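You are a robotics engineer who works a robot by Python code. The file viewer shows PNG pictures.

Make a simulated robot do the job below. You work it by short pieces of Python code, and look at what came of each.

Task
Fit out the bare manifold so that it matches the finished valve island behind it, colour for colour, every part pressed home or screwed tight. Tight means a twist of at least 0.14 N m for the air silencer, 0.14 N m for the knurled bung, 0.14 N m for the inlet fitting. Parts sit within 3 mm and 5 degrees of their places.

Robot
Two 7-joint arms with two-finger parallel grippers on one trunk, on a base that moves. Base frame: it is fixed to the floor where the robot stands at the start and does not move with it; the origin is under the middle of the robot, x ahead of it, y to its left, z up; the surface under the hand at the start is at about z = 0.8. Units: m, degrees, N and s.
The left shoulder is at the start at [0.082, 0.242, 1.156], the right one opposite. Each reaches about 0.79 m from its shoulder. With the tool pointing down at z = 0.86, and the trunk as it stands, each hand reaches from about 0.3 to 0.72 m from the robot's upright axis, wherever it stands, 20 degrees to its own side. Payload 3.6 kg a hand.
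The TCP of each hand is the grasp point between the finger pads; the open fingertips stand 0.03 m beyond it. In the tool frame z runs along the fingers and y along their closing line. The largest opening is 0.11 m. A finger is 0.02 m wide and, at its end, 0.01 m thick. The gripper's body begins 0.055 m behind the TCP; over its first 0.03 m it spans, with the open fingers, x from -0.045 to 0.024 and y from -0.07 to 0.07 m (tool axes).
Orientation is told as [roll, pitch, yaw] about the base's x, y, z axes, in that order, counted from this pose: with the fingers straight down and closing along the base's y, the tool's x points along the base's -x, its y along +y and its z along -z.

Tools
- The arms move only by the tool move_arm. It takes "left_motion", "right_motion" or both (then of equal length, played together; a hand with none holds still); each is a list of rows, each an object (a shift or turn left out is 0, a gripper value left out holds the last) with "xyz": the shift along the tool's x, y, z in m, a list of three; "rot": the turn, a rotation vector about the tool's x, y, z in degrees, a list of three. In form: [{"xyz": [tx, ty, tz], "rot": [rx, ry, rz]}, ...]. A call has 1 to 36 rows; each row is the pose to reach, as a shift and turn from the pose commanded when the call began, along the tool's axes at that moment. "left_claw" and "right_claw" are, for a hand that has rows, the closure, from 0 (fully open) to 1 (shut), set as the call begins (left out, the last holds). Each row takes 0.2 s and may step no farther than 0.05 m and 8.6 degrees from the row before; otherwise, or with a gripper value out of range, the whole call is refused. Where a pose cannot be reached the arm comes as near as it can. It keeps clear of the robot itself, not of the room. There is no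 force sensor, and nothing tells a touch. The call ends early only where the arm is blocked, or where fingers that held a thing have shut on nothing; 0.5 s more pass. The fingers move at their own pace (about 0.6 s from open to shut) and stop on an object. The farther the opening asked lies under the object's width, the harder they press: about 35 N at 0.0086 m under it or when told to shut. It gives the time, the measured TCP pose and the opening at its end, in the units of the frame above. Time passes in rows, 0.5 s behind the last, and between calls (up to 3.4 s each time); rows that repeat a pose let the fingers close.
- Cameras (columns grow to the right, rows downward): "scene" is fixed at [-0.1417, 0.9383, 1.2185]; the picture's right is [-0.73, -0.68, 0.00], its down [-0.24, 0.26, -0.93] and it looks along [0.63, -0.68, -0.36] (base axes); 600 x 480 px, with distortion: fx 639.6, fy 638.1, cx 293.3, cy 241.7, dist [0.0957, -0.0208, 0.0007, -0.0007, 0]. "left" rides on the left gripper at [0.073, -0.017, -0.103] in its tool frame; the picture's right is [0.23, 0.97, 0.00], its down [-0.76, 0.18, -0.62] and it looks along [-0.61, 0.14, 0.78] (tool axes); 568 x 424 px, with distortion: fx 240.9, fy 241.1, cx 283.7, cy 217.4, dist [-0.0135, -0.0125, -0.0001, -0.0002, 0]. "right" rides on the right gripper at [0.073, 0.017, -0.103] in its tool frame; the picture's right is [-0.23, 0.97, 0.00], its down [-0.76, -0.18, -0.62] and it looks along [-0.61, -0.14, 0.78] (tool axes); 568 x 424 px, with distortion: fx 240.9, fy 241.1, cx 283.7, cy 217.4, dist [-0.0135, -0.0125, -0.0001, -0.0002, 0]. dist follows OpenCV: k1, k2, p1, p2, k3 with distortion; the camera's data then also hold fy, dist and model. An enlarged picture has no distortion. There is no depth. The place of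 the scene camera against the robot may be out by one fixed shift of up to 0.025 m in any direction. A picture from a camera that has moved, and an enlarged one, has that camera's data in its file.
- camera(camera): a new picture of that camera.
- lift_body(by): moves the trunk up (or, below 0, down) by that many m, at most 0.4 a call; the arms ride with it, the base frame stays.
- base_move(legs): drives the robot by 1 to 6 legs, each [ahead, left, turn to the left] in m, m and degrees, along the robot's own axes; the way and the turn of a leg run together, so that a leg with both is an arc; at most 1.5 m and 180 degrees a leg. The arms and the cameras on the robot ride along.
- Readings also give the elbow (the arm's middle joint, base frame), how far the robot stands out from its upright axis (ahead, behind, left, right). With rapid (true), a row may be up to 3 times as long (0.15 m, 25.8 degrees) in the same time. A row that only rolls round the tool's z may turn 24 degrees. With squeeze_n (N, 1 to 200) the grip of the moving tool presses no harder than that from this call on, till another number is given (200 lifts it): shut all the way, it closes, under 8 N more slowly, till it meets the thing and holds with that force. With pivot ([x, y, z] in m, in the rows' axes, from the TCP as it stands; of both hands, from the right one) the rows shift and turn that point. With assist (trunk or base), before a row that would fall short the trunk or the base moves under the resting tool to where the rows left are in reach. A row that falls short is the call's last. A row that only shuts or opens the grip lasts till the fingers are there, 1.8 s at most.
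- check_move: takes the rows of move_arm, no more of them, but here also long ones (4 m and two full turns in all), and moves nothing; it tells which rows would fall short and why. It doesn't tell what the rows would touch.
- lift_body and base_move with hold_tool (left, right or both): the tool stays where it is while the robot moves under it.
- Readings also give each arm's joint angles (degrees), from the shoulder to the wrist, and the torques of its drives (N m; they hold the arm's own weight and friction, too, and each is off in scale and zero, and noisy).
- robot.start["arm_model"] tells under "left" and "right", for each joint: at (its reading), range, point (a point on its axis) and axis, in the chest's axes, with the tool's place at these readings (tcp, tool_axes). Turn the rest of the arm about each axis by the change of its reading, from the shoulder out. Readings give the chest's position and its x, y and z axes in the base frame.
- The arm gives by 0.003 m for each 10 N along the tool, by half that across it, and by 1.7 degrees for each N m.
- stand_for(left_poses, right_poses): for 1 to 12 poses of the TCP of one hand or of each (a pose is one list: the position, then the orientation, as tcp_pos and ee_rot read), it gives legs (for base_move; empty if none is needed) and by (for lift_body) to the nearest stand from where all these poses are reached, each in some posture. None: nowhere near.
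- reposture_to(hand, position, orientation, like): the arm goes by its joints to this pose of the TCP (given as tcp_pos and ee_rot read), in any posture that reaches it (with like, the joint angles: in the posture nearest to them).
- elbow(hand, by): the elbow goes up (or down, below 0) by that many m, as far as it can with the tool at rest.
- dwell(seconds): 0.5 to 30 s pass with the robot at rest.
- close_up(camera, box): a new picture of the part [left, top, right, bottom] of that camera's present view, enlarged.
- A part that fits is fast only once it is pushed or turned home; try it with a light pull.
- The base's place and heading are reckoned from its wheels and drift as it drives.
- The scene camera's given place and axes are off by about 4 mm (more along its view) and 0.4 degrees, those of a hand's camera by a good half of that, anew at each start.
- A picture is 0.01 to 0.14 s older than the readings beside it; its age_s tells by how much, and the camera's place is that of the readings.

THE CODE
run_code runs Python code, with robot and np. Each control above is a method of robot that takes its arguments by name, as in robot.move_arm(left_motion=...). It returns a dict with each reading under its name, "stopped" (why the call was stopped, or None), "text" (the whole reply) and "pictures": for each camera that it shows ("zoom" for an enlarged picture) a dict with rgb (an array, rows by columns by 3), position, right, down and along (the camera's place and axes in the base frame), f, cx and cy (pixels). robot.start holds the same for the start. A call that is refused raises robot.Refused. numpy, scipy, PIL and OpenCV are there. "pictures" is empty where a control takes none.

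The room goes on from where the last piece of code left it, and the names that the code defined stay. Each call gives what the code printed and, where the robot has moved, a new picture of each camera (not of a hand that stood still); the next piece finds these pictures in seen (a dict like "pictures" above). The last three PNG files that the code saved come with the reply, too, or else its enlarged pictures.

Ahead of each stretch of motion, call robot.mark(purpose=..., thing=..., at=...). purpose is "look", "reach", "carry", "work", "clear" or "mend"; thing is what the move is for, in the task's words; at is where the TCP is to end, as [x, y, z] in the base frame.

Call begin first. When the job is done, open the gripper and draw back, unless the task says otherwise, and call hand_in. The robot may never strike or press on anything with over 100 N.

Request:
begin()

```text
The code runs in /workdir/runs/start0.
t: 0.0
left_tcp_pos: [0.3712, 0.2662, 1.1351]
left_ee_rot: [-0.1, -0.1, 0.1]
left_width: 0.11
left_joint angles: [132.6, 62.1, -92.8, 123.6, 163.9, -129.0, 110.7]
left_joint torques: [6.89, -3.42, 7.06, -2.48, 0.04, 0.0, 0.01]
left_elbow: [0.2232, 0.5009, 1.2462]
right_tcp_pos: [0.4678, -0.018, 1.156]
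right_ee_rot: [0.0, -0.1, 0.1]
right_width: 0.1101
right_joint angles: [130.6, 12.4, -95.9, 84.0, -98.8, 115.4, -147.3]
right_joint torques: [16.66, 2.69, 6.16, -2.39, 0.11, 0.0, 0.05]
right_elbow: [0.3514, -0.2795, 1.3124]
trunk travel left (down, up): [-0.273, 0.49]
robot x, y, heading: [0.0014, 0.0022, 0.1]
stands out: [0.525, 0.275, 0.568, 0.343]
chest position: [0.0628, 0.0004, 1.1594]
chest axes: [[0.9849, 0.0, -0.1734], [0.0, 1.0, -0.0001], [0.1734, 0.0001, 0.9849]]
at 0 s; pictures: scene, right, left
```

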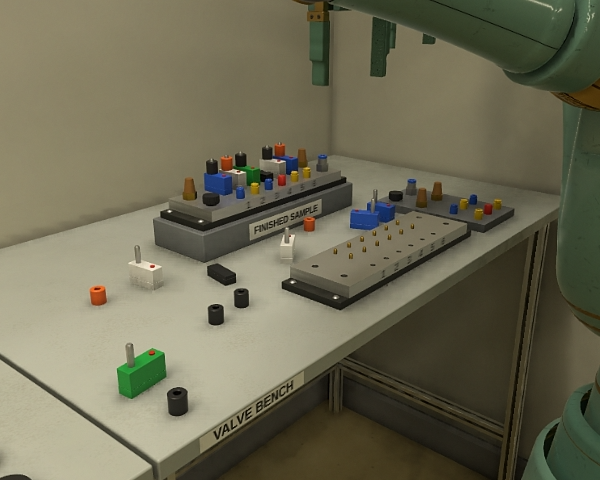

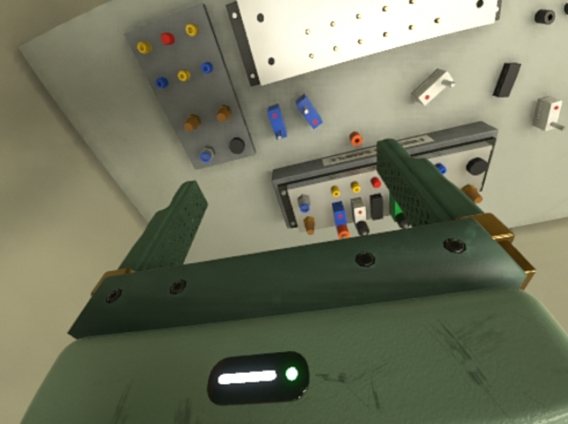

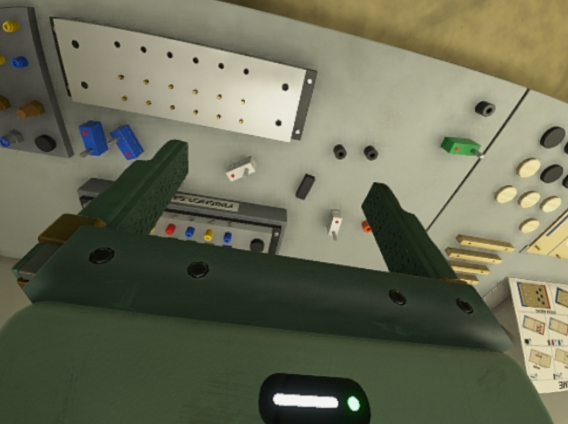

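```python
from PIL import Image
import cv2, json
print(robot.start.keys())
print(robot.start['arm_model'])
for k,p in robot.start['pictures'].items():
    print(k,{a:(b if a!='rgb' else b.shape) for a,b in p.items()})
r=robot.close_up(camera='scene',box=[150,120,360,270])
print(r['text'])
print({a:(b if a!='rgb' else b.shape) for a,b in r['pictures']['zoom'].items()})
z1=r['pictures']['zoom']
z2=robot.close_up(camera='scene',box=[340,150,530,270])['pictures']['zoom']
z3=robot.close_up(camera='scene',box=[270,190,480,330])['pictures']['zoom']
```

```text
dict_keys(['stopped', 'text', 't', 'left_tcp_pos', 'left_ee_rot', 'left_width', 'left_joint angles', 'left_joint torques', 'left_elbow', 'right_tcp_pos', 'right_ee_rot', 'right_width', 'right_joint angles', 'right_joint torques', 'right_elbow', 'trunk travel left (down, up)', 'robot x, y, heading', 'stands out', 'chest position', 'chest axes', 'pictures', 'arm_model'])
{'left': {'at': [132.56, 62.13, -92.81, 123.63, 163.86, -129.0, 110.7], 'range': [[-66.0, 170.0], [-23.0, 147.0], [-147.0, 147.0], [2.0, 144.0], [-164.0, 164.0], [-164.0, 164.0], [-172.0, 172.0]], 'point': [[0.0193, 0.1735, 0.0002], [0.0193, 0.2416, 0.0002], [0.0515, 0.3243, 0.0298], [0.1466, 0.5037, 0.1154], [0.2009, 0.4367, 0.159], [0.2749, 0.2647, 0.2162], [0.2845, 0.2646, 0.1621]], 'axis': [[0.0, -1.0, -0.0001], [-0.6768, -0.0001, 0.7362], [-0.3442, -0.8839, -0.3166], [0.6441, 0.023, -0.7646], [-0.3782, 0.8784, -0.2921], [-0.885, 0.3053, 0.3516], [-0.1738, 0.0003, 0.9848]], 'slides': [False, False, False, False, False, False, False], 'tcp': [0.308, 0.2646, 0.0291], 'tool_axes': [[-0.9848, -0.0012, -0.1738], [-0.0011, 1.0, -0.0005], [0.1738, -0.0003, -0.9848]]}, 'right': {'at': [130.55, 12.41, -95.92, 84.01, -98.79, 115.44, -147.26], 'range': [[-66.0, 170.0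], [-23.0, 147.0], [-147.0, 147.0], [2.0, 144.0], [-164.0, 164.0], [-164.0, 164.0], [-172.0, 172.0]], 'point': [[0.0193, -0.1738, 0.0002], [0.0193, -0.2419, 0.0001], [0.0888, -0.262, 0.0596], [0.2574, -0.2806, 0.2001], [0.3064, -0.2028, 0.2301], [0.3662, -0.018, 0.2549], [0.3758, -0.018, 0.2008]], 'axis': [[0.0, -1.0, -0.0001], [0.6506, 0.0001, -0.7595], [0.7417, -0.2149, 0.6353], [-0.6303, 0.1005, 0.7698], [0.3055, 0.9437, 0.1268], [-0.3746, 0.7284, -0.5737], [0.1734, 0.0001, -0.9849]], 'slides': [False, False, False, False, False, False, False], 'tcp': [0.3992, -0.018, 0.0678], 'tool_axes': [[-0.9849, 0.0, -0.1734], [-0.0001, 1.0, 0.0001], [0.1734, 0.0001, -0.9849]]}}
scene {'position': array([-0.1417,  0.9383,  1.2185]), 'right': array([-0.7335, -0.6797,  0.    ]), 'down': array([-0.2444,  0.2637, -0.9331]), 'along': array([ 0.6342, -0.6845, -0.3596]), 'f': 639.6, 'cx': 293.3, 'cy': 241.7, 'fy': 638.1, 'dist': array([ 0.0957, -0.0208,  0.0007, -0.0007,  0.    ]), 'model': 'radial', 'age_s': 0.077, 'rgb': (480, 600, 3)}
right {'position': array([3.9420e-01, 4.0000e-04, 1.2611e+00]), 'right': array([ 0.2271,  0.9739, -0.0017]), 'down': array([ 0.7614, -0.1764,  0.6239]), 'along': array([ 0.6073, -0.143 , -0.7815]), 'f': 240.9, 'cx': 283.7, 'cy': 217.4, 'fy': 241.1, 'dist': array([-0.0135, -0.0125, -0.0001, -0.0002,  0.    ]), 'model': 'radial', 'age_s': 0.046, 'rgb': (424, 568, 3)}
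left {'position': array([0.2983, 0.2471, 1.237 ]), 'right': array([-0.2298,  0.9733,  0.    ]), 'down': array([0.7613, 0.1796, 0.6231]), 'along': array([ 0.6064,  0.1432, -0.7821]), 'f': 240.9, 'cx': 283.7, 'cy': 217.4, 'fy': 241.1, 'dist': array([-0.0135, -0.0125, -0.0001, -0.0002,  0.    ]), 'model': 'radial', 'age_s': 0.022, 'rgb': (424, 568, 3)}
2.87 times; it has an f, cx and cy of its own
{'position': array([-0.1417,  0.9383,  1.2185]), 'right': array([-0.7335, -0.6797,  0.    ]), 'down': array([-0.2444,  0.2637, -0.9331]), 'along': array([ 0.6342, -0.6845, -0.3596]), 'f': 1834.5, 'cx': 408.7, 'cy': 372.9, 'age_s': 0.077, 'rgb': (479, 600, 3)}
at 0 s; pictures: 002_zoom.png, 003_zoom.png, 004_zoom.png
```

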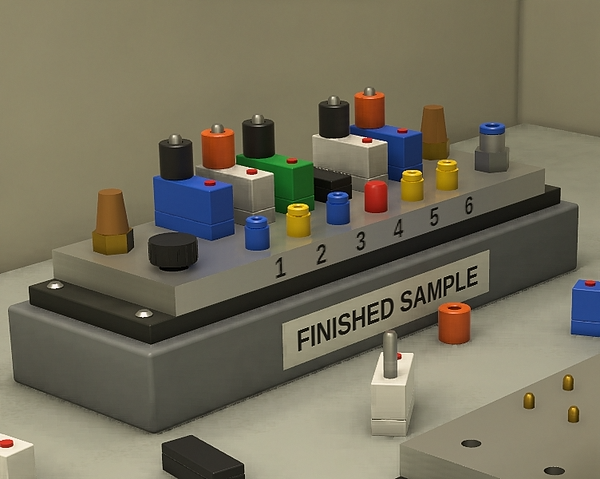

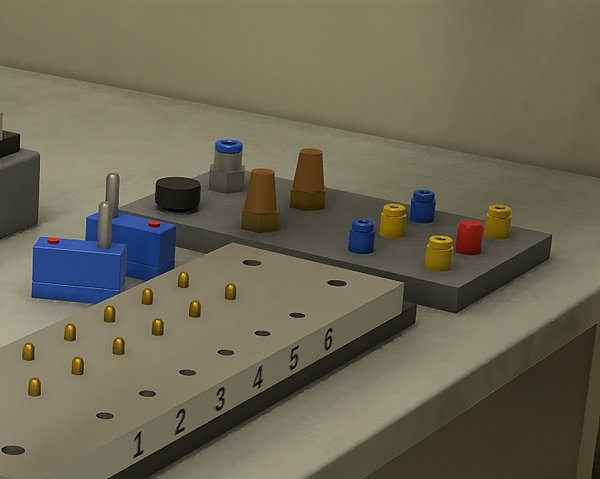

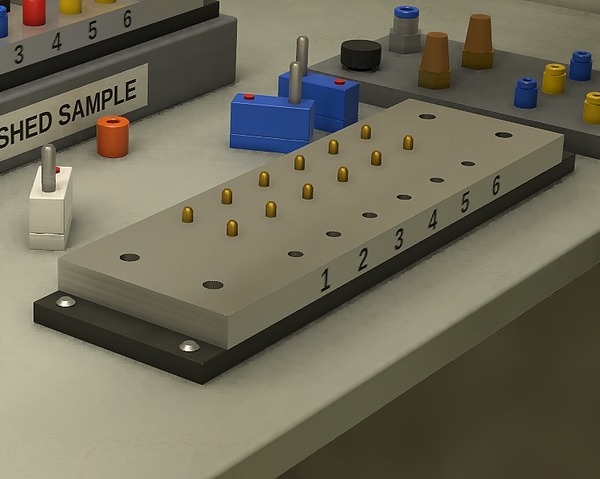

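```python
def zoom(cam,box):
    return robot.close_up(camera=cam,box=[float(b) for b in box])['pictures']['zoom']
zs1=zoom('scene',[160,140,260,220])
zs2=zoom('scene',[245,130,345,210])
zs3=zoom('scene',[70,230,270,430])
```

```text
at 0 s; pictures: 005_zoom.png, 006_zoom.png, 007_zoom.png
```

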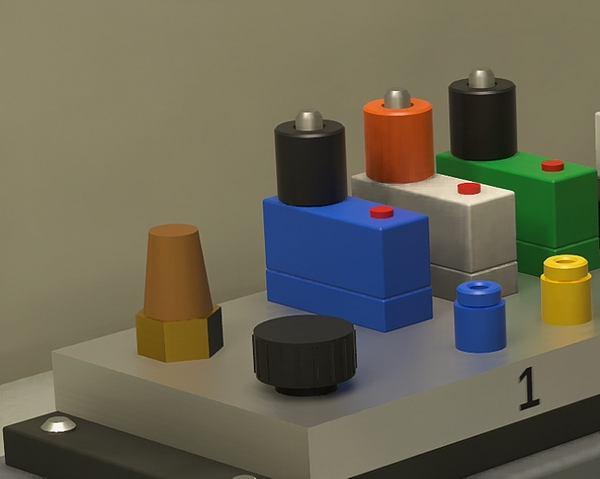

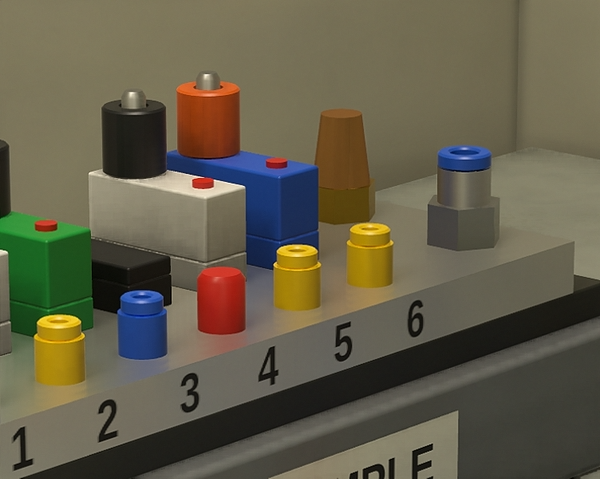

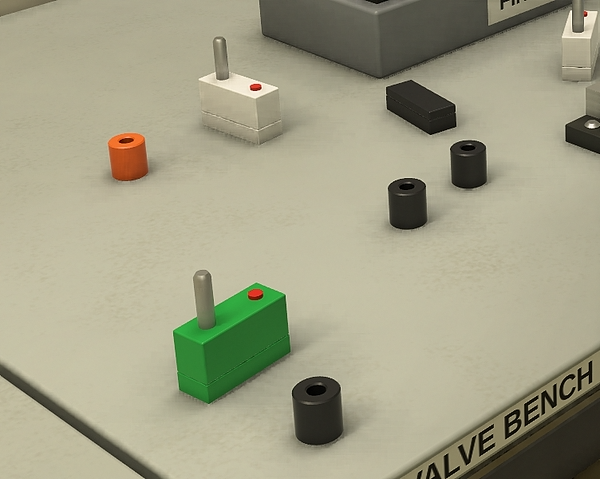

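```python
zr1=zoom('right',[110,0,290,180])
zr2=zoom('right',[220,0,400,150])
zr3=zoom('right',[270,120,430,250])
for z in (zr1,zr2,zr3): print({a:(b if a!='rgb' else b.shape) for a,b in z.items()})
```

```text
{'position': array([3.9420e-01, 4.0000e-04, 1.2611e+00]), 'right': array([ 0.2271,  0.9739, -0.0017]), 'down': array([ 0.7614, -0.1764,  0.6239]), 'along': array([ 0.6073, -0.143 , -0.7815]), 'f': 533.0, 'cx': 478.1, 'cy': 503.8, 'age_s': 0.046, 'rgb': (421, 568, 3)}
{'position': array([3.9420e-01, 4.0000e-04, 1.2611e+00]), 'right': array([ 0.2271,  0.9739, -0.0017]), 'down': array([ 0.7614, -0.1764,  0.6239]), 'along': array([ 0.6073, -0.143 , -0.7815]), 'f': 647.5, 'cx': 210.1, 'cy': 602.3, 'age_s': 0.046, 'rgb': (421, 568, 3)}
{'position': array([3.9420e-01, 4.0000e-04, 1.2611e+00]), 'right': array([ 0.2271,  0.9739, -0.0017]), 'down': array([ 0.7614, -0.1764,  0.6239]), 'along': array([ 0.6073, -0.143 , -0.7815]), 'f': 773.1, 'cx': 68.6, 'cy': 315.6, 'age_s': 0.046, 'rgb': (421, 568, 3)}
at 0 s; pictures: 008_zoom.png, 009_zoom.png, 010_zoom.png
```

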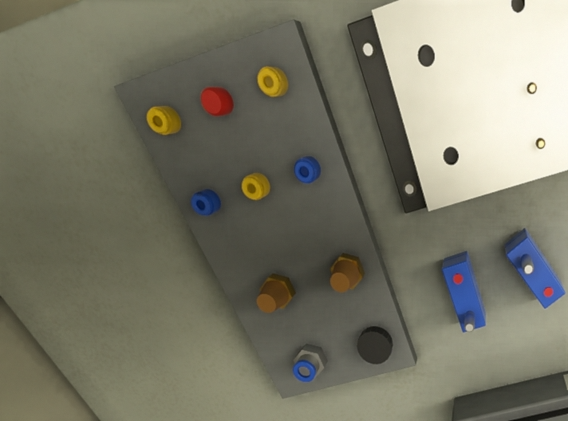

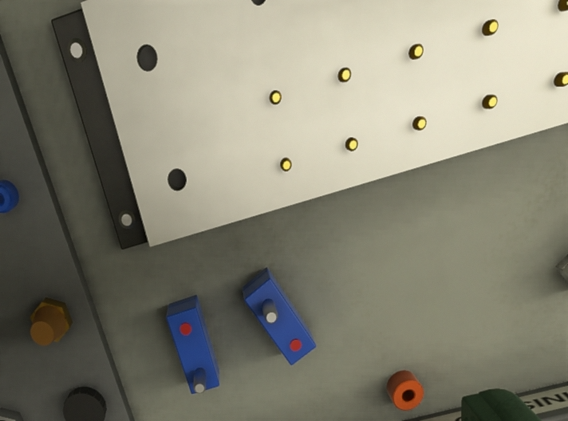

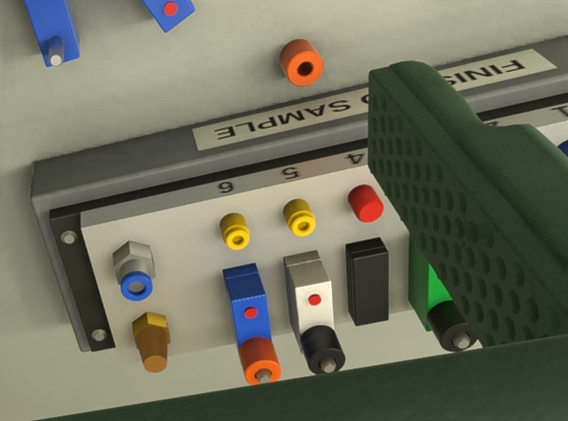

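```python
zl1=zoom('left',[40,5,200,125])
zl2=zoom('left',[170,40,330,160])
zl3=zoom('left',[210,120,390,255])
```

```text
at 0 s; pictures: 011_zoom.png, 012_zoom.png, 013_zoom.png
```

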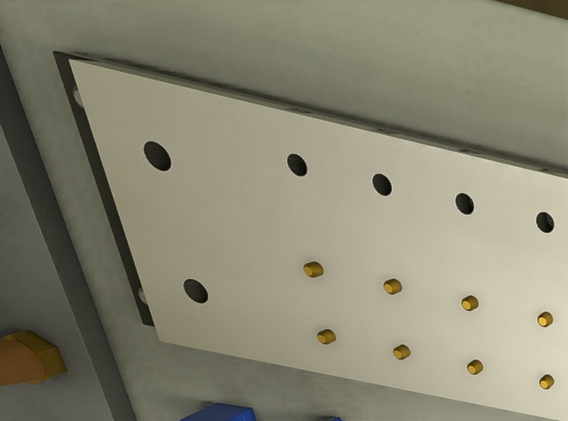

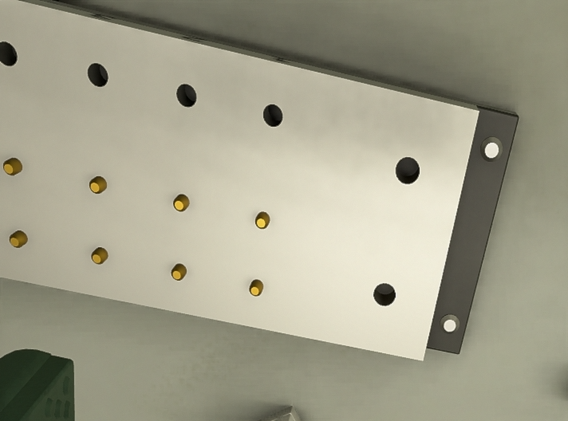

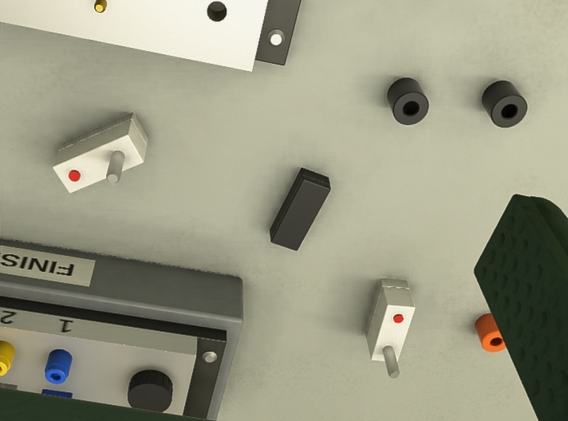

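```python
from scipy.spatial.transform import Rotation as Rot
from scipy.optimize import least_squares
np.set_printoptions(precision=4,suppress=True,linewidth=160)
def camR(p): 
    M=np.array([p['right'],p['down'],p['along']],float).T
    U,S,Vt=np.linalg.svd(M); return U@Vt
def ray(p,u,v):
    if 'dist' in p:
        K=np.array([[p['f'],0,p['cx']],[0,p.get('fy',p['f']),p['cy']],[0,0,1]])
        x,y=cv2.undistortPoints(np.array([[[u,v]]],float),K,np.array(p['dist'],float))[0,0]
    else: x,y=(u-p['cx'])/p['f'],(v-p['cy'])/p['f']
    d=camR(p)@np.array([x,y,1.]); return np.array(p['position'],float),d/np.linalg.norm(d)
def proj(p,P):
    P=np.atleast_2d(P).astype(float); c=(P-p['position'])@camR(p)
    if 'dist' in p:
        K=np.array([[p['f'],0,p['cx']],[0,p.get('fy',p['f']),p['cy']],[0,0,1]])
        return cv2.projectPoints(c,np.zeros(3),np.zeros(3),K,np.array(p['dist'],float))[0][:,0]
    return np.c_[c[:,0]/c[:,2]*p['f']+p['cx'],c[:,1]/c[:,2]*p['f']+p['cy']]
def onz(p,u,v,z):
    o,d=ray(p,u,v); return o+d*(z-o[2])/d[2]
def tri(obs):
    A=np.zeros((3,3));b=np.zeros(3);rs=[ray(*o) for o in obs]
    for o,d in rs:
        M=np.eye(3)-np.outer(d,d);A+=M;b+=M@o
    P=np.linalg.solve(A,b)
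    return P,[round(float(np.linalg.norm(np.cross(P-o,d)))*1000,2) for o,d in rs]
def darkblob(p,u,v,r=18):
    g=p['rgb'].astype(float).mean(2); H,W=g.shape
    x0,x1,y0,y1=max(0,int(u-r)),min(W,int(u+r+1)),max(0,int(v-r)),min(H,int(v+r+1))
    s=g[y0:y1,x0:x1]; bg=np.median(np.r_[s[0],s[-1],s[:,0],s[:,-1]]); lo=np.percentile(s,3)
    S=cv2.resize(s,None,fx=4,fy=4,interpolation=cv2.INTER_CUBIC)
    m=(S<bg-0.35*(bg-lo)).astype(np.uint8)
    n,l,st,c=cv2.connectedComponentsWithStats(m); k=1+np.argmax(st[1:,4])
    return (c[k][0]+.5)/4-.5+x0,(c[k][1]+.5)/4-.5+y0
H={}
H['inlet']=[(zl1,157,156),(zr2,147,58),(z3,504,135)]
H['silR']=[(zl1,196,291),(zr2,177,180),(z3,427,117)]
H['bung']=[(zl2,407,170),(z3,213,285)]
H['silL']=[(zl2,384,294),(z3,130,257)]
H['p6']=[(zl1,297,165),(z3,468,164)]
H['p5']=[(zl1,382,184),(z3,437,180)]
H['p4']=[(zl1,464,203),(z3,404,197)]
H['p3']=[(zl2,98,74),(z3,370,215)]
H['p2']=[(zl2,186,95),(z3,333,234)]
H['p1']=[(zl2,273,115),(z3,295,254)]
for k,o in H.items():
    o=[(p,*darkblob(p,u,v,14 if p is z3 else 20)) for p,u,v in o]; H[k]=o
    print(k,*tri(o), tri(o[:2])[0] if len(o)>2 else '')
```

```text
inlet [ 0.3786 -0.026   0.8436] [3.94, 3.21, 6.84] [ 0.3758 -0.0288  0.8406]
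silR [ 0.4315 -0.0247  0.8429] [4.03, 3.63, 7.54] [ 0.4286 -0.0273  0.8407]
bung [0.3713 0.2689 0.8412] [6.12, 6.12] 
silL [0.4248 0.2706 0.8403] [6.37, 6.37] 
p6 [0.3682 0.0355 0.845 ] [5.3, 5.3] 
p5 [0.3673 0.0701 0.8444] [5.43, 5.43] 
p4 [0.3665 0.1049 0.8439] [5.57, 5.57] 
p3 [0.3657 0.1398 0.8433] [5.66, 5.66] 
p2 [0.3648 0.1747 0.8427] [5.78, 5.78] 
p1 [0.3639 0.2098 0.8422] [5.87, 5.87]
at 0 s; pictures: none, as the robot has not moved
```

```python
import time
def pose_only(p): return {k:v for k,v in p.items() if k!='rgb'}
def zoom_at(cam,base,P,half):
    u,v=proj(base,P)[0]; Hh,W=base['rgb'].shape[:2]; hv=half*Hh/W
    u=min(max(u,half),W-half); v=min(max(v,hv),Hh-hv)
    return zoom(cam,[u-half,v-hv,u+half,v+hv])
def tiles(cam,box,w):
    W,Hh=(600,480) if cam=='scene' else (568,424); h=w*Hh/W
    nx=int(np.ceil((box[2]-box[0]-w)/(w*.85)))+1; ny=int(np.ceil((box[3]-box[1]-h)/(h*.85)))+1
    return [zoom(cam,[x,y,x+w,y+h]) for y in np.linspace(box[1],box[3]-h,max(ny,1)) for x in np.linspace(box[0],box[2]-w,max(nx,1))]
t0=time.time()
T0={'left':tiles('left',[0,0,520,270],95),'right':tiles('right',[115,0,568,250],95),'scene':tiles('scene',[70,125,530,430],100)}
print(time.time()-t0,[len(v) for v in T0.values()])
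def ortho(ts,xr,yr,z,res=0.0005):
    # picture: up = +x, left = +y
    xs=np.arange(xr[1],xr[0],-res); ys=np.arange(yr[1],yr[0],-res)
    X,Y=np.meshgrid(xs,ys,indexing='ij'); P=np.c_[X.ravel(),Y.ravel(),np.full(X.size,z)]
    out=np.zeros(X.shape+(3,),np.uint8); best=np.zeros(X.shape)
    for p in ts:
        uv=proj(p,P).reshape(X.shape+(2,)).astype(np.float32); Hh,W=p['rgb'].shape[:2]
        m=np.minimum(np.minimum(uv[...,0],W-1-uv[...,0]),np.minimum(uv[...,1],Hh-1-uv[...,1]))
        s=m>best
        if s.any():
            im=cv2.remap(p['rgb'],uv[...,0],uv[...,1],cv2.INTER_LINEAR); out[s]=im[s]; best[s]=m[s]
    return out
def save(a,n): Image.fromarray(np.ascontiguousarray(a)).save(n)
save(ortho(T0['left'],(0.28,0.75),(-0.22,0.65),0.81,0.0006),'oL.png')
save(ortho(T0['right'],(0.28,0.75),(-0.22,0.65),0.81,0.0006),'oR.png')
```

```text
40.83159279823303 [35, 24, 30]
at 0 s; pictures: oL.png, oR.png
```

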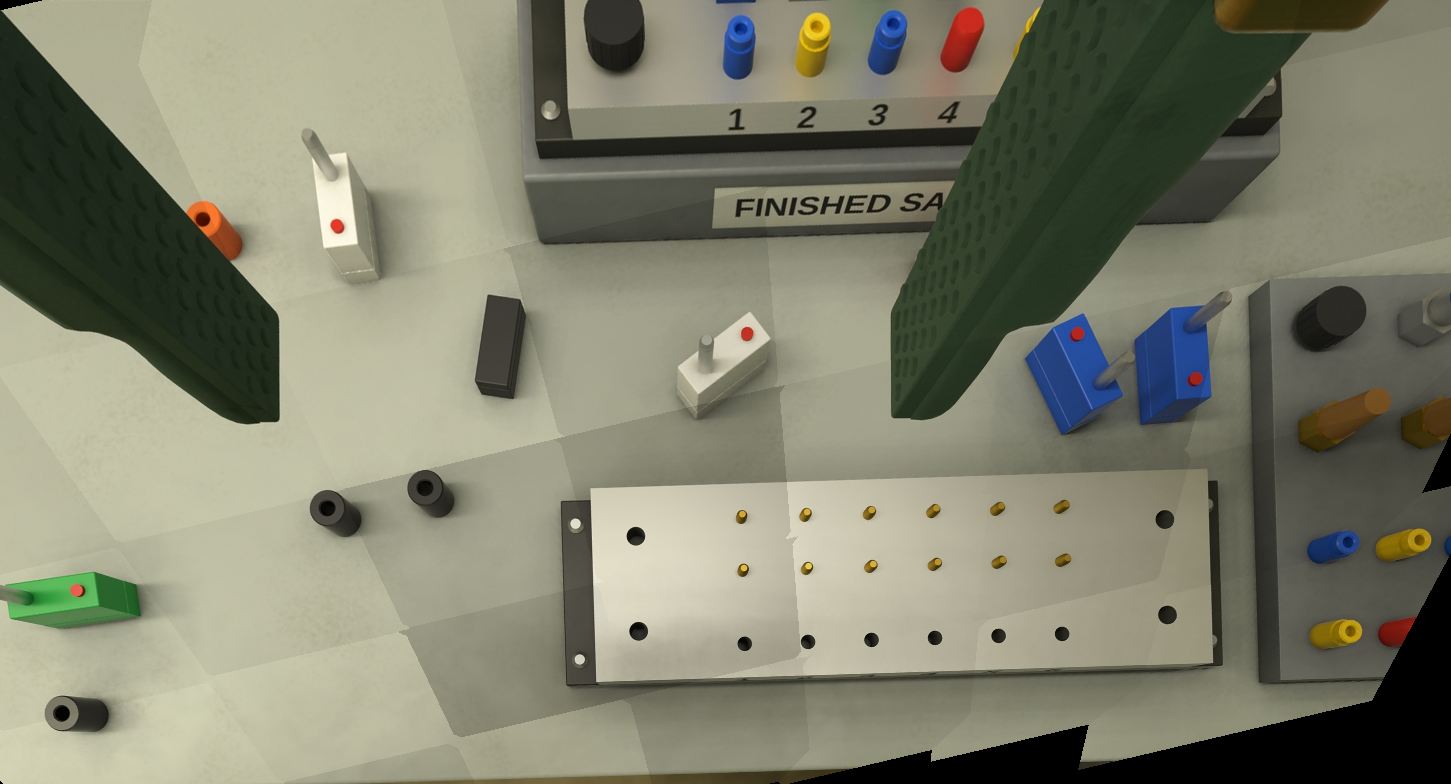

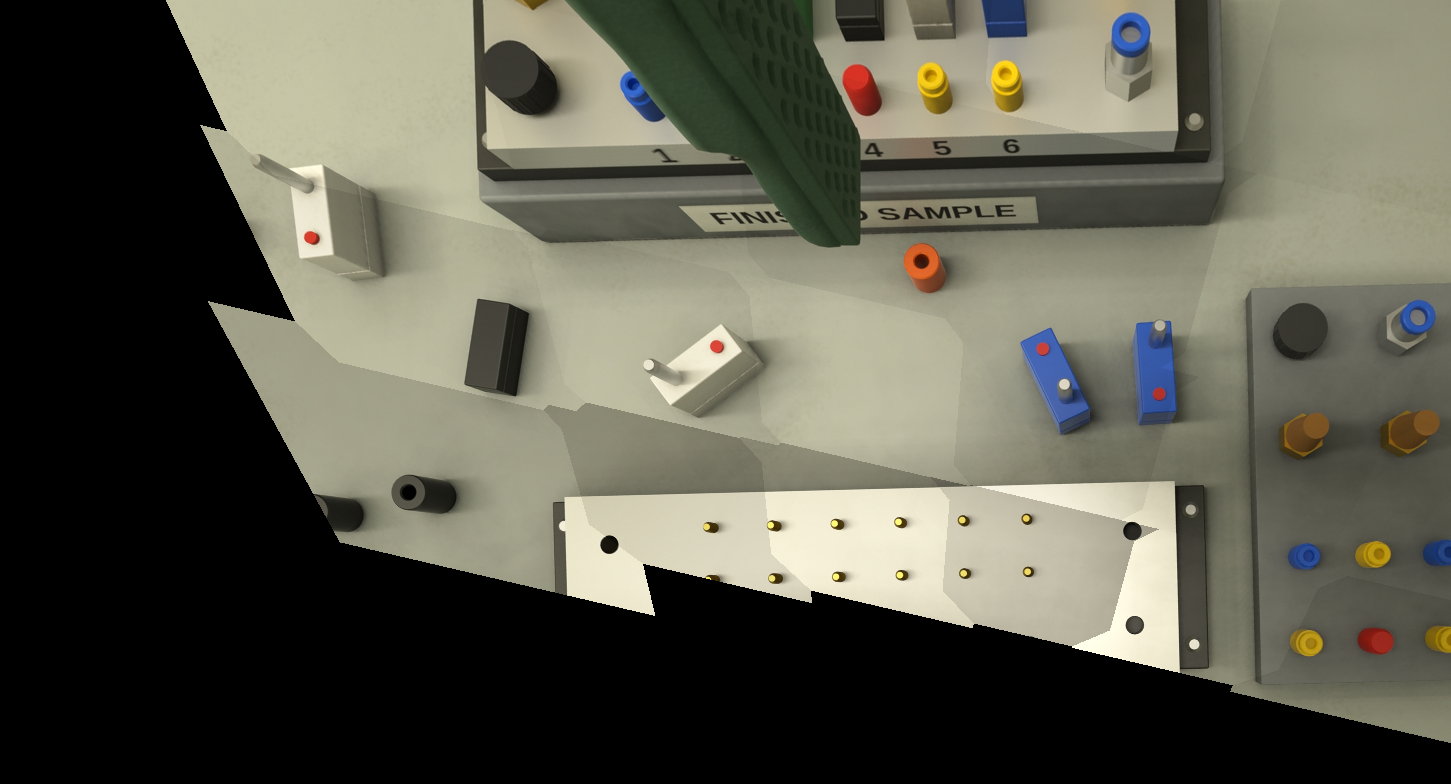

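```python
a=ortho(T0['left'],(0.335,0.47),(-0.07,0.315),0.8405,0.00025)
b=ortho(T0['right'],(0.335,0.47),(-0.07,0.315),0.8405,0.00025)
save(np.vstack([a,b]),'o1.png')
def view(ts,P,half,size=500):
    # virtual camera looking straight at P, field +-half (m) at P
    p0=ts[0]; o=np.array(p0['position'],float); al=np.array(P)-o; D=np.linalg.norm(al); al/=D
    rt=np.cross(al,[0,0,1.]); 
    if np.linalg.norm(rt)<1e-3: rt=np.array([0,-1.,0])
    rt/=np.linalg.norm(rt); dn=np.cross(al,rt)
    q=dict(position=o,right=rt,down=dn,along=al,f=size/2/(half/D),cx=(size-1)/2,cy=(size-1)/2)
    U,V=np.meshgrid(np.arange(size),np.arange(size))
    Pp=o+(al[None]+np.outer((U.ravel()-q['cx'])/q['f'],rt)+np.outer((V.ravel()-q['cy'])/q['f'],dn))*D
    out=np.zeros((size,size,3),np.uint8);best=np.zeros((size,size))
    for p in ts:
        uv=proj(p,Pp).reshape(size,size,2).astype(np.float32);Hh,W=p['rgb'].shape[:2]
        m=np.minimum(np.minimum(uv[...,0],W-1-uv[...,0]),np.minimum(uv[...,1],Hh-1-uv[...,1])); s=m>best
        if s.any():
            im=cv2.remap(p['rgb'],uv[...,0],uv[...,1],cv2.INTER_CUBIC); out[s]=im[s];best[s]=m[s]
    q['rgb']=out; return q
for k,o in H.items():
    print(k,onz(*o[0],0.8405))
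```

```text
inlet [ 0.3753 -0.029   0.8405]
silR [ 0.4284 -0.0276  0.8405]
bung [0.3662 0.2655 0.8405]
silL [0.4191 0.2671 0.8405]
p6 [0.3647 0.0297 0.8405]
p5 [0.3636 0.0651 0.8405]
p4 [0.3625 0.1005 0.8405]
p3 [0.3614 0.1358 0.8405]
p2 [0.3603 0.1712 0.8405]
p1 [0.3592 0.2065 0.8405]
at 0 s; pictures: o1.png
```

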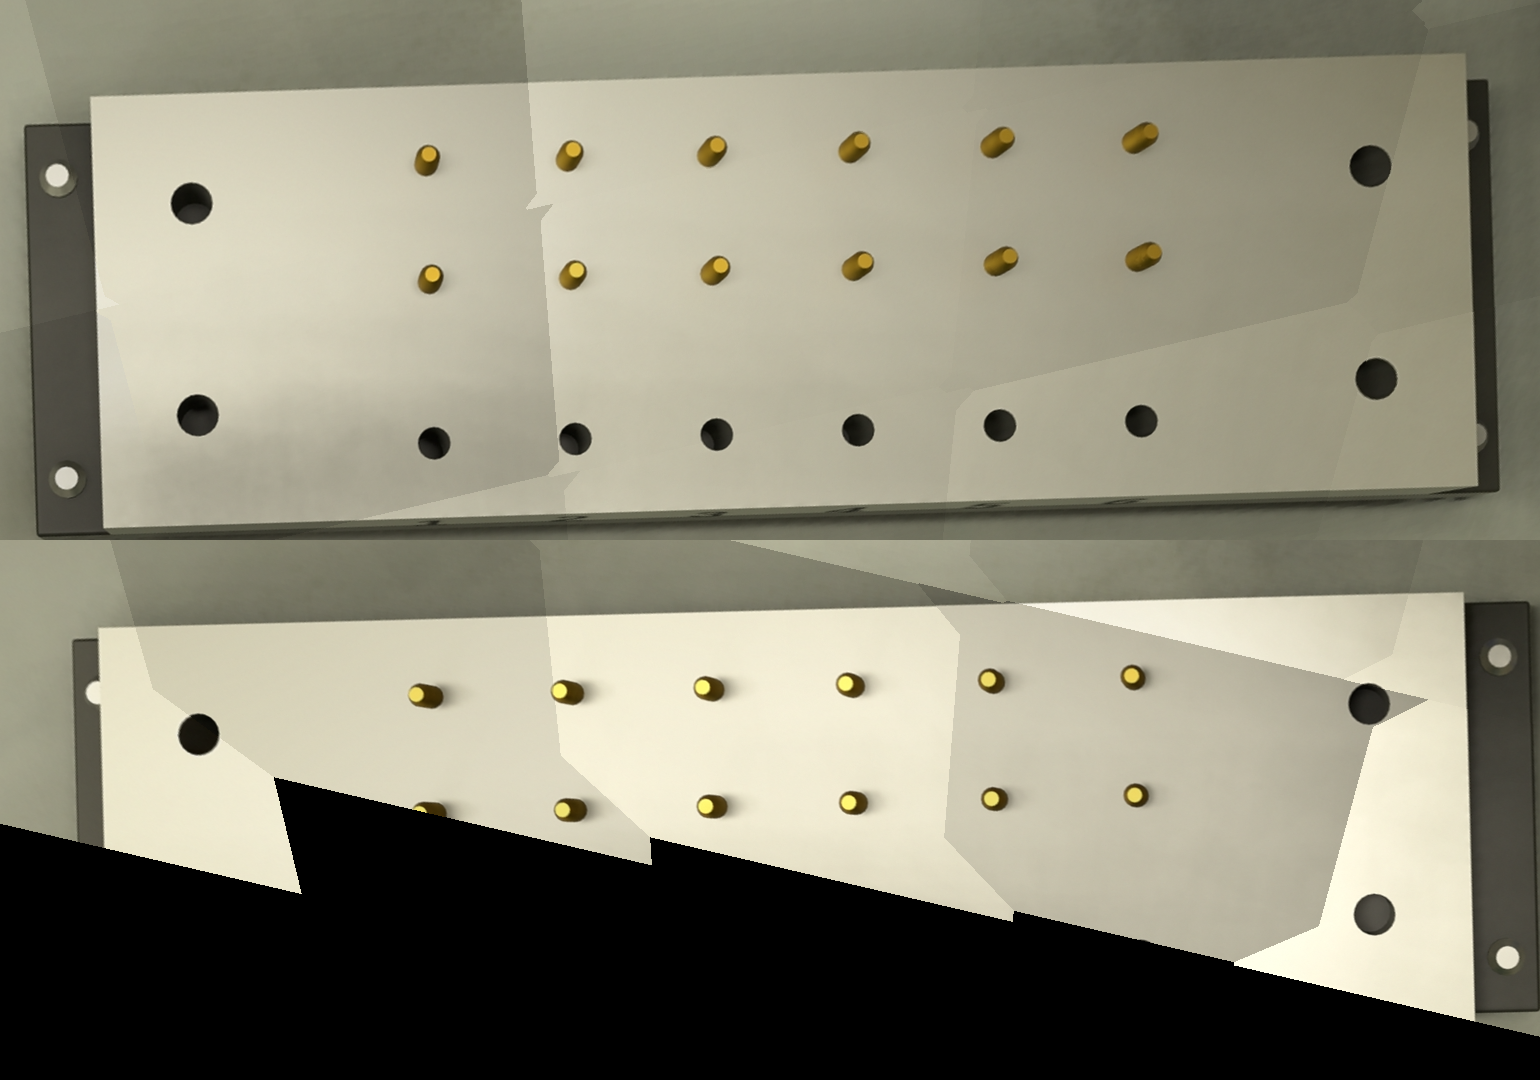

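```python
src=r'''
import numpy as np, cv2
from scipy.spatial.transform import Rotation as Rot
from scipy.optimize import least_squares
from scipy.ndimage import map_coordinates, gaussian_filter1d
R0=np.diag([-1.,1,-1])
def Rtool(e): return Rot.from_euler('xyz',e,degrees=True).as_matrix()@R0
def Rz(a): return Rot.from_euler('z',a,degrees=True).as_matrix()
# primitives in the object's frame: ('fr',x,y,z0,z1,r0,r1,flags) ('prism',poly,z0,z1,flags) ('circ',x,y,z,r)
def box(x0,x1,y0,y1,z0,z1,fl='tbs'): return ('prism',np.array([[x0,y0],[x1,y0],[x1,y1],[x0,y1]]),z0,z1,fl)
def hexp(af,z0,z1,fl='tbs'):
    a=np.radians(np.arange(6)*60.); return ('prism',af/np.sqrt(3)*np.c_[np.cos(a),np.sin(a)],z0,z1,fl)
NC=28; _a=(np.arange(NC)+.5)*2*np.pi/NC; _c,_s=np.cos(_a),np.sin(_a)
def _circ(x,y,z,r): return np.c_[x+r*_c,y+r*_s,np.full(NC,z)],np.c_[-_s,_c,np.zeros(NC)]
def _seg(A,B,n):
    t=np.linspace(.12,.88,n)[:,None]; A=np.array(A,float);B=np.array(B,float); d=(B-A)/(np.linalg.norm(B-A)+1e-12)
    return A+(B-A)*t,np.tile(d,(n,1))
def curves(prims,c):
    out=[]
    for p in prims:
        if p[0]=='circ': out.append(_circ(*p[1:5]))
        elif p[0]=='seg': out.append(_seg(p[1],p[2],p[3]))
        elif p[0]=='fr':
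            _,x,y,z0,z1,r0,r1,fl=p
            if 't' in fl: out.append(_circ(x,y,z1,r1))
            if 'b' in fl: out.append(_circ(x,y,z0,r0))
            if 's' in fl:
                d=np.hypot(c[0]-x,c[1]-y); a=np.arctan2(c[1]-y,c[0]-x); rc=r0+(r1-r0)*(c[2]-z0)/(z1-z0)
                b=np.arccos(np.clip(rc/d,-1,1))
                for s in (1,-1):
                    u=np.array([np.cos(a+s*b),np.sin(a+s*b)])
                    P,T=_seg([x+r0*u[0],y+r0*u[1],z0],[x+r1*u[0],y+r1*u[1],z1],6)
                    if abs(rc/d)>.9: T=T*0
                    out.append((P,T))
        else:
            _,pl,z0,z1,fl=p; n=len(pl); m=10 if n==4 else 4
            if 'L' in fl: m=30
            for i in range(n):
                A,B=pl[i],pl[(i+1)%n]
                if 't' in fl: out.append(_seg([*A,z1],[*B,z1],m))
                if 'b' in fl: out.append(_seg([*A,z0],[*B,z0],m))
                if 's' in fl: out.append(_seg([*A,z0],[*A,z1],6 if n==4 else 3))
    return np.vstack([o[0] for o in out]),np.vstack([o[1] for o in out])
_ts=np.r_[np.arange(.0004,.01,.0004),np.arange(.01,.14,.0012)]
def hidden(prims,P,c,e=0.00012):
    d=c-P; d/=np.linalg.norm(d,axis=1)[:,None]; Q=P[:,None]+d[:,None]*_ts[None,:,None]; h=np.zeros(len(P),bool)
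    for p in prims:
        if p[0]=='fr':
            _,x,y,z0,z1,r0,r1,fl=p; r=r0+(r1-r0)*(Q[...,2]-z0)/(z1-z0)
            h|=((Q[...,2]>z0)&(Q[...,2]<z1-e)&(np.hypot(Q[...,0]-x,Q[...,1]-y)<r-e)).any(1)
        elif p[0]=='prism':
            _,pl,z0,z1,fl=p; m=(Q[...,2]>z0)&(Q[...,2]<z1-e); n=len(pl)
            if not m.any(): continue
            for i in range(n):
                A,B=pl[i],pl[(i+1)%n]; t=(B-A)/np.linalg.norm(B-A)
                m&=(t[0]*(Q[...,1]-A[1])-t[1]*(Q[...,0]-A[0]))>e
            h|=m.any(1)
    return h
def pj(cam,P):
    o,R,f,cx,cy=cam; c=(P-o)@R; return np.c_[c[:,0]/c[:,2]*f+cx,c[:,1]/c[:,2]*f+cy]
def find_edges(img,uv,nr,w,thr=2.0):
    s=np.arange(-w-3,w+3.01,.5); tg=np.c_[-nr[:,1],nr[:,0]]; prof=0
    for k in (-1.5,-.5,.5,1.5):
        X=(uv[:,0,None]+nr[:,0,None]*s+k*tg[:,0,None]).astype(np.float32);Y=(uv[:,1,None]+nr[:,1,None]*s+k*tg[:,1,None]).astype(np.float32)
        prof=prof+cv2.remap(img,X,Y,cv2.INTER_LINEAR,borderMode=cv2.BORDER_REPLICATE)/4
    g=np.linalg.norm(gaussian_filter1d(prof,1.6,axis=1,order=1),axis=2)*2
    pk=np.zeros_like(g,bool); pk[:,1:-1]=(g[:,1:-1]>g[:,:-2])&(g[:,1:-1]>=g[:,2:])
    sc=np.where(pk&(np.abs(s)<=w)&(g>thr),np.sqrt(g)*np.exp(-.5*(s/(.8*w))**2),0); i=np.clip(sc.argmax(1),1,len(s)-2); n=np.arange(len(i))
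    a,b,c=g[n,i-1],g[n,i],g[n,i+1]; off=.5*(a-c)/(a-2*b+c-1e-9)
    return uv+nr*(s[i]+.5*np.clip(off,-1,1))[:,None],sc.max(1)>0,b
def measure(prims,Ro,to,cam,img,wmm,occ=(),thr=2.0):
    c=(cam[0]-to)@Ro; P,T=curves(prims,c); W=P@Ro.T+to; uv=pj(cam,W); t=pj(cam,W+T@Ro.T*1e-4)-uv
    D=((W-cam[0])@cam[1])[:,2]; tn=np.linalg.norm(t,axis=1); Hh,Wd=img.shape[:2]
    ok=(D>.03)&(tn>.2*1e-4*cam[2]/np.abs(D))&(uv[:,0]>4)&(uv[:,0]<Wd-5)&(uv[:,1]>4)&(uv[:,1]<Hh-5)
    idx=np.where(ok)[0]
    if len(idx): idx=idx[~hidden(prims,P[idx],c)]
    for pr,R2,t2 in occ:
        if len(idx): idx=idx[~hidden(pr,(W[idx]-t2)@R2,(cam[0]-t2)@R2,-0.0005)]
    if not len(idx): return None
    nr=np.c_[-t[idx,1],t[idx,0]]/tn[idx,None]; w=max(2.,round(wmm*1e-3*cam[2]/np.median(D[idx])))
    e,good,g=find_edges(img.astype(np.float32),uv[idx],nr,w,thr)
    return dict(idx=idx[good],e=e[good],n=nr[good],g=g[good],uv=uv[idx],tot=len(idx))
def resid(prims,Ro,to,cam,m):
    P,T=curves(prims,(cam[0]-to)@Ro); W=P[m['idx']]@Ro.T+to
    return ((pj(cam,W)-m['e'])*m['n']).sum(1)
'''
open('fit.py','w').write(src); exec(src)
# camera corrections: shift (camera axes, m) and turn (rad)
CAL={'left':np.zeros(6),'right':np.zeros(6),'scene':np.zeros(6)}
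for k in T0:
    for p in T0[k]: p['cam']=k
def mkcam(p,cal=None):
    c=(cal or CAL)[p['cam']] if 'cam' in p else np.zeros(6)
    if '_R' not in p: p['_R']=camR(p)
    R=p['_R']
    return (np.array(p['position'])+R@c[:3],R@Rot.from_rotvec(c[3:]).as_matrix(),p['f'],p['cx'],p['cy'])
# first guess of the scene camera's shift
pts={k:onz(*o[0],0.8405) for k,o in H.items()}
def f(x):
    z3['cam']='scene'; cam=mkcam(z3,{'scene':x})
    return np.r_[np.concatenate([pj(cam,pts[k][None])[0]-np.array(o[-1][1:]) for k,o in H.items()]),x[:3]/0.015,x[3:]/0.007]
s=least_squares(f,np.zeros(6),x_scale=0.01); print(s.x,np.abs(s.fun).max()); CAL['scene']=s.x
def fixed(p):
    o,R,f,cx,cy=mkcam(p); return dict(position=o,right=R[:,0],down=R[:,1],along=R[:,2],f=f,cx=cx,cy=cy,rgb=p['rgb'])
def vw(ts,P,half,size=400): return view([fixed(p) for p in ts],P,half,size)
rows=[]
for P in [(0.524,0.216,0.835),(0.451,0.388,0.82),(0.538,0.348,0.815)]:
    rows.append(np.hstack([vw(T0[k],P,0.04)['rgb'] for k in ('scene','left','right')]))
save(np.vstack(rows),'v.png')
```

```text
[0.0109 0.0036 0.0099 0.0009 0.0022 0.0015] 0.7236076088432988
at 0 s; pictures: v.png
```

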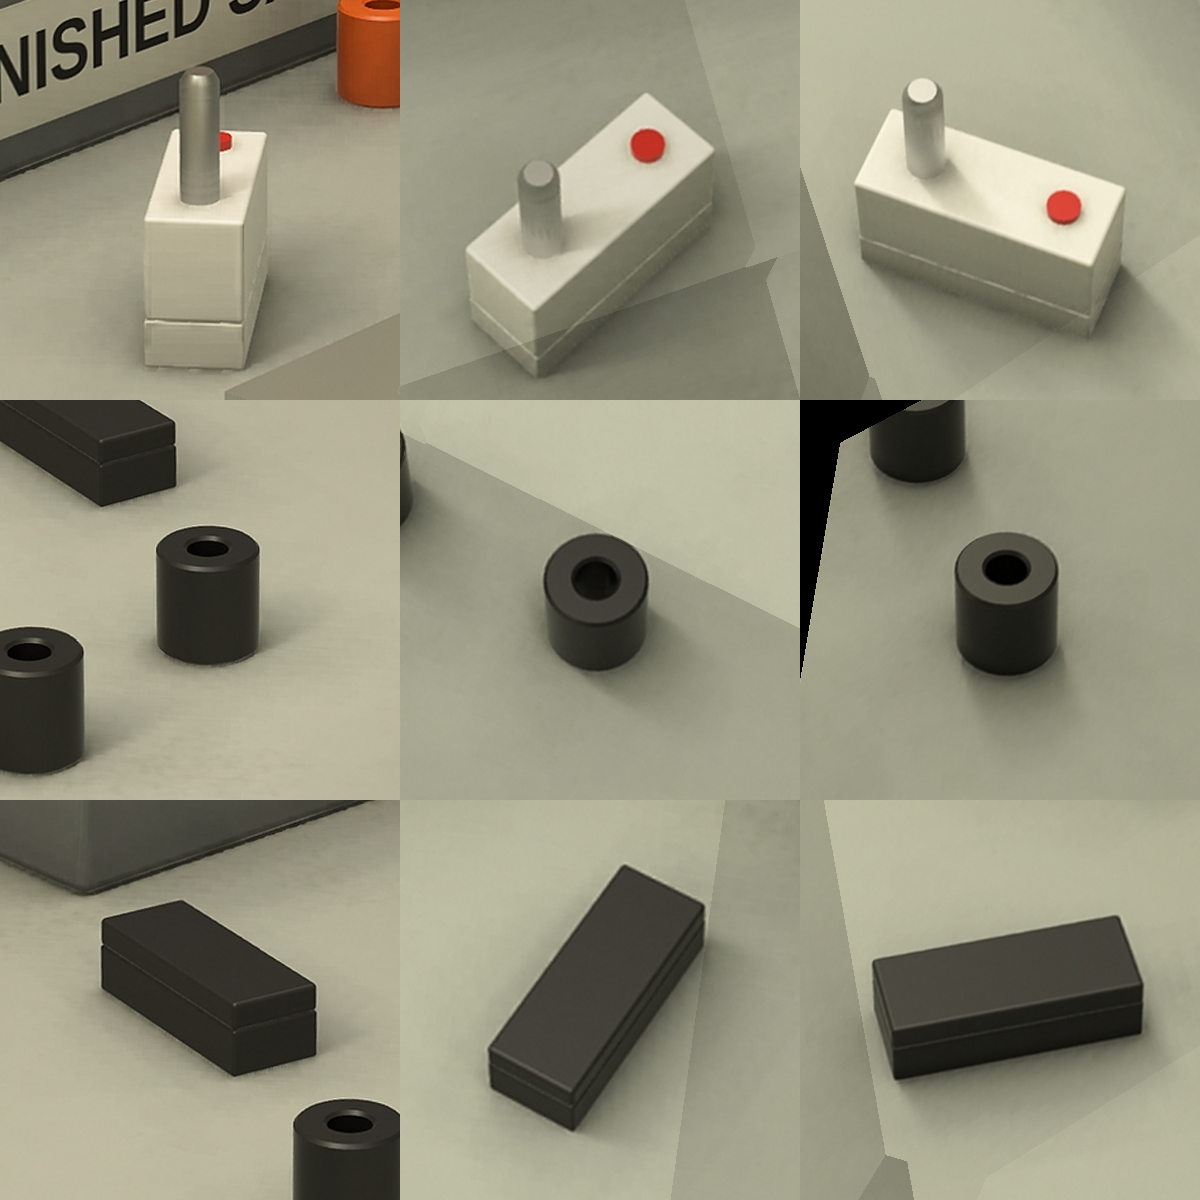

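```python
save(ortho(T0['right'],(0.33,0.60),(-0.25,-0.08),0.826,0.0003),'o2.png')
rows=[]
for P in [(0.54,-0.155,0.835),(0.485,-0.155,0.84),(0.37,-0.15,0.835)]:
    rows.append(np.hstack([vw(T0[k],P,0.05,500)['rgb'] for k in ('scene','left','right')]))
save(np.vstack(rows),'v.png')
```

```text
at 0 s; pictures: o2.png, v.png
```

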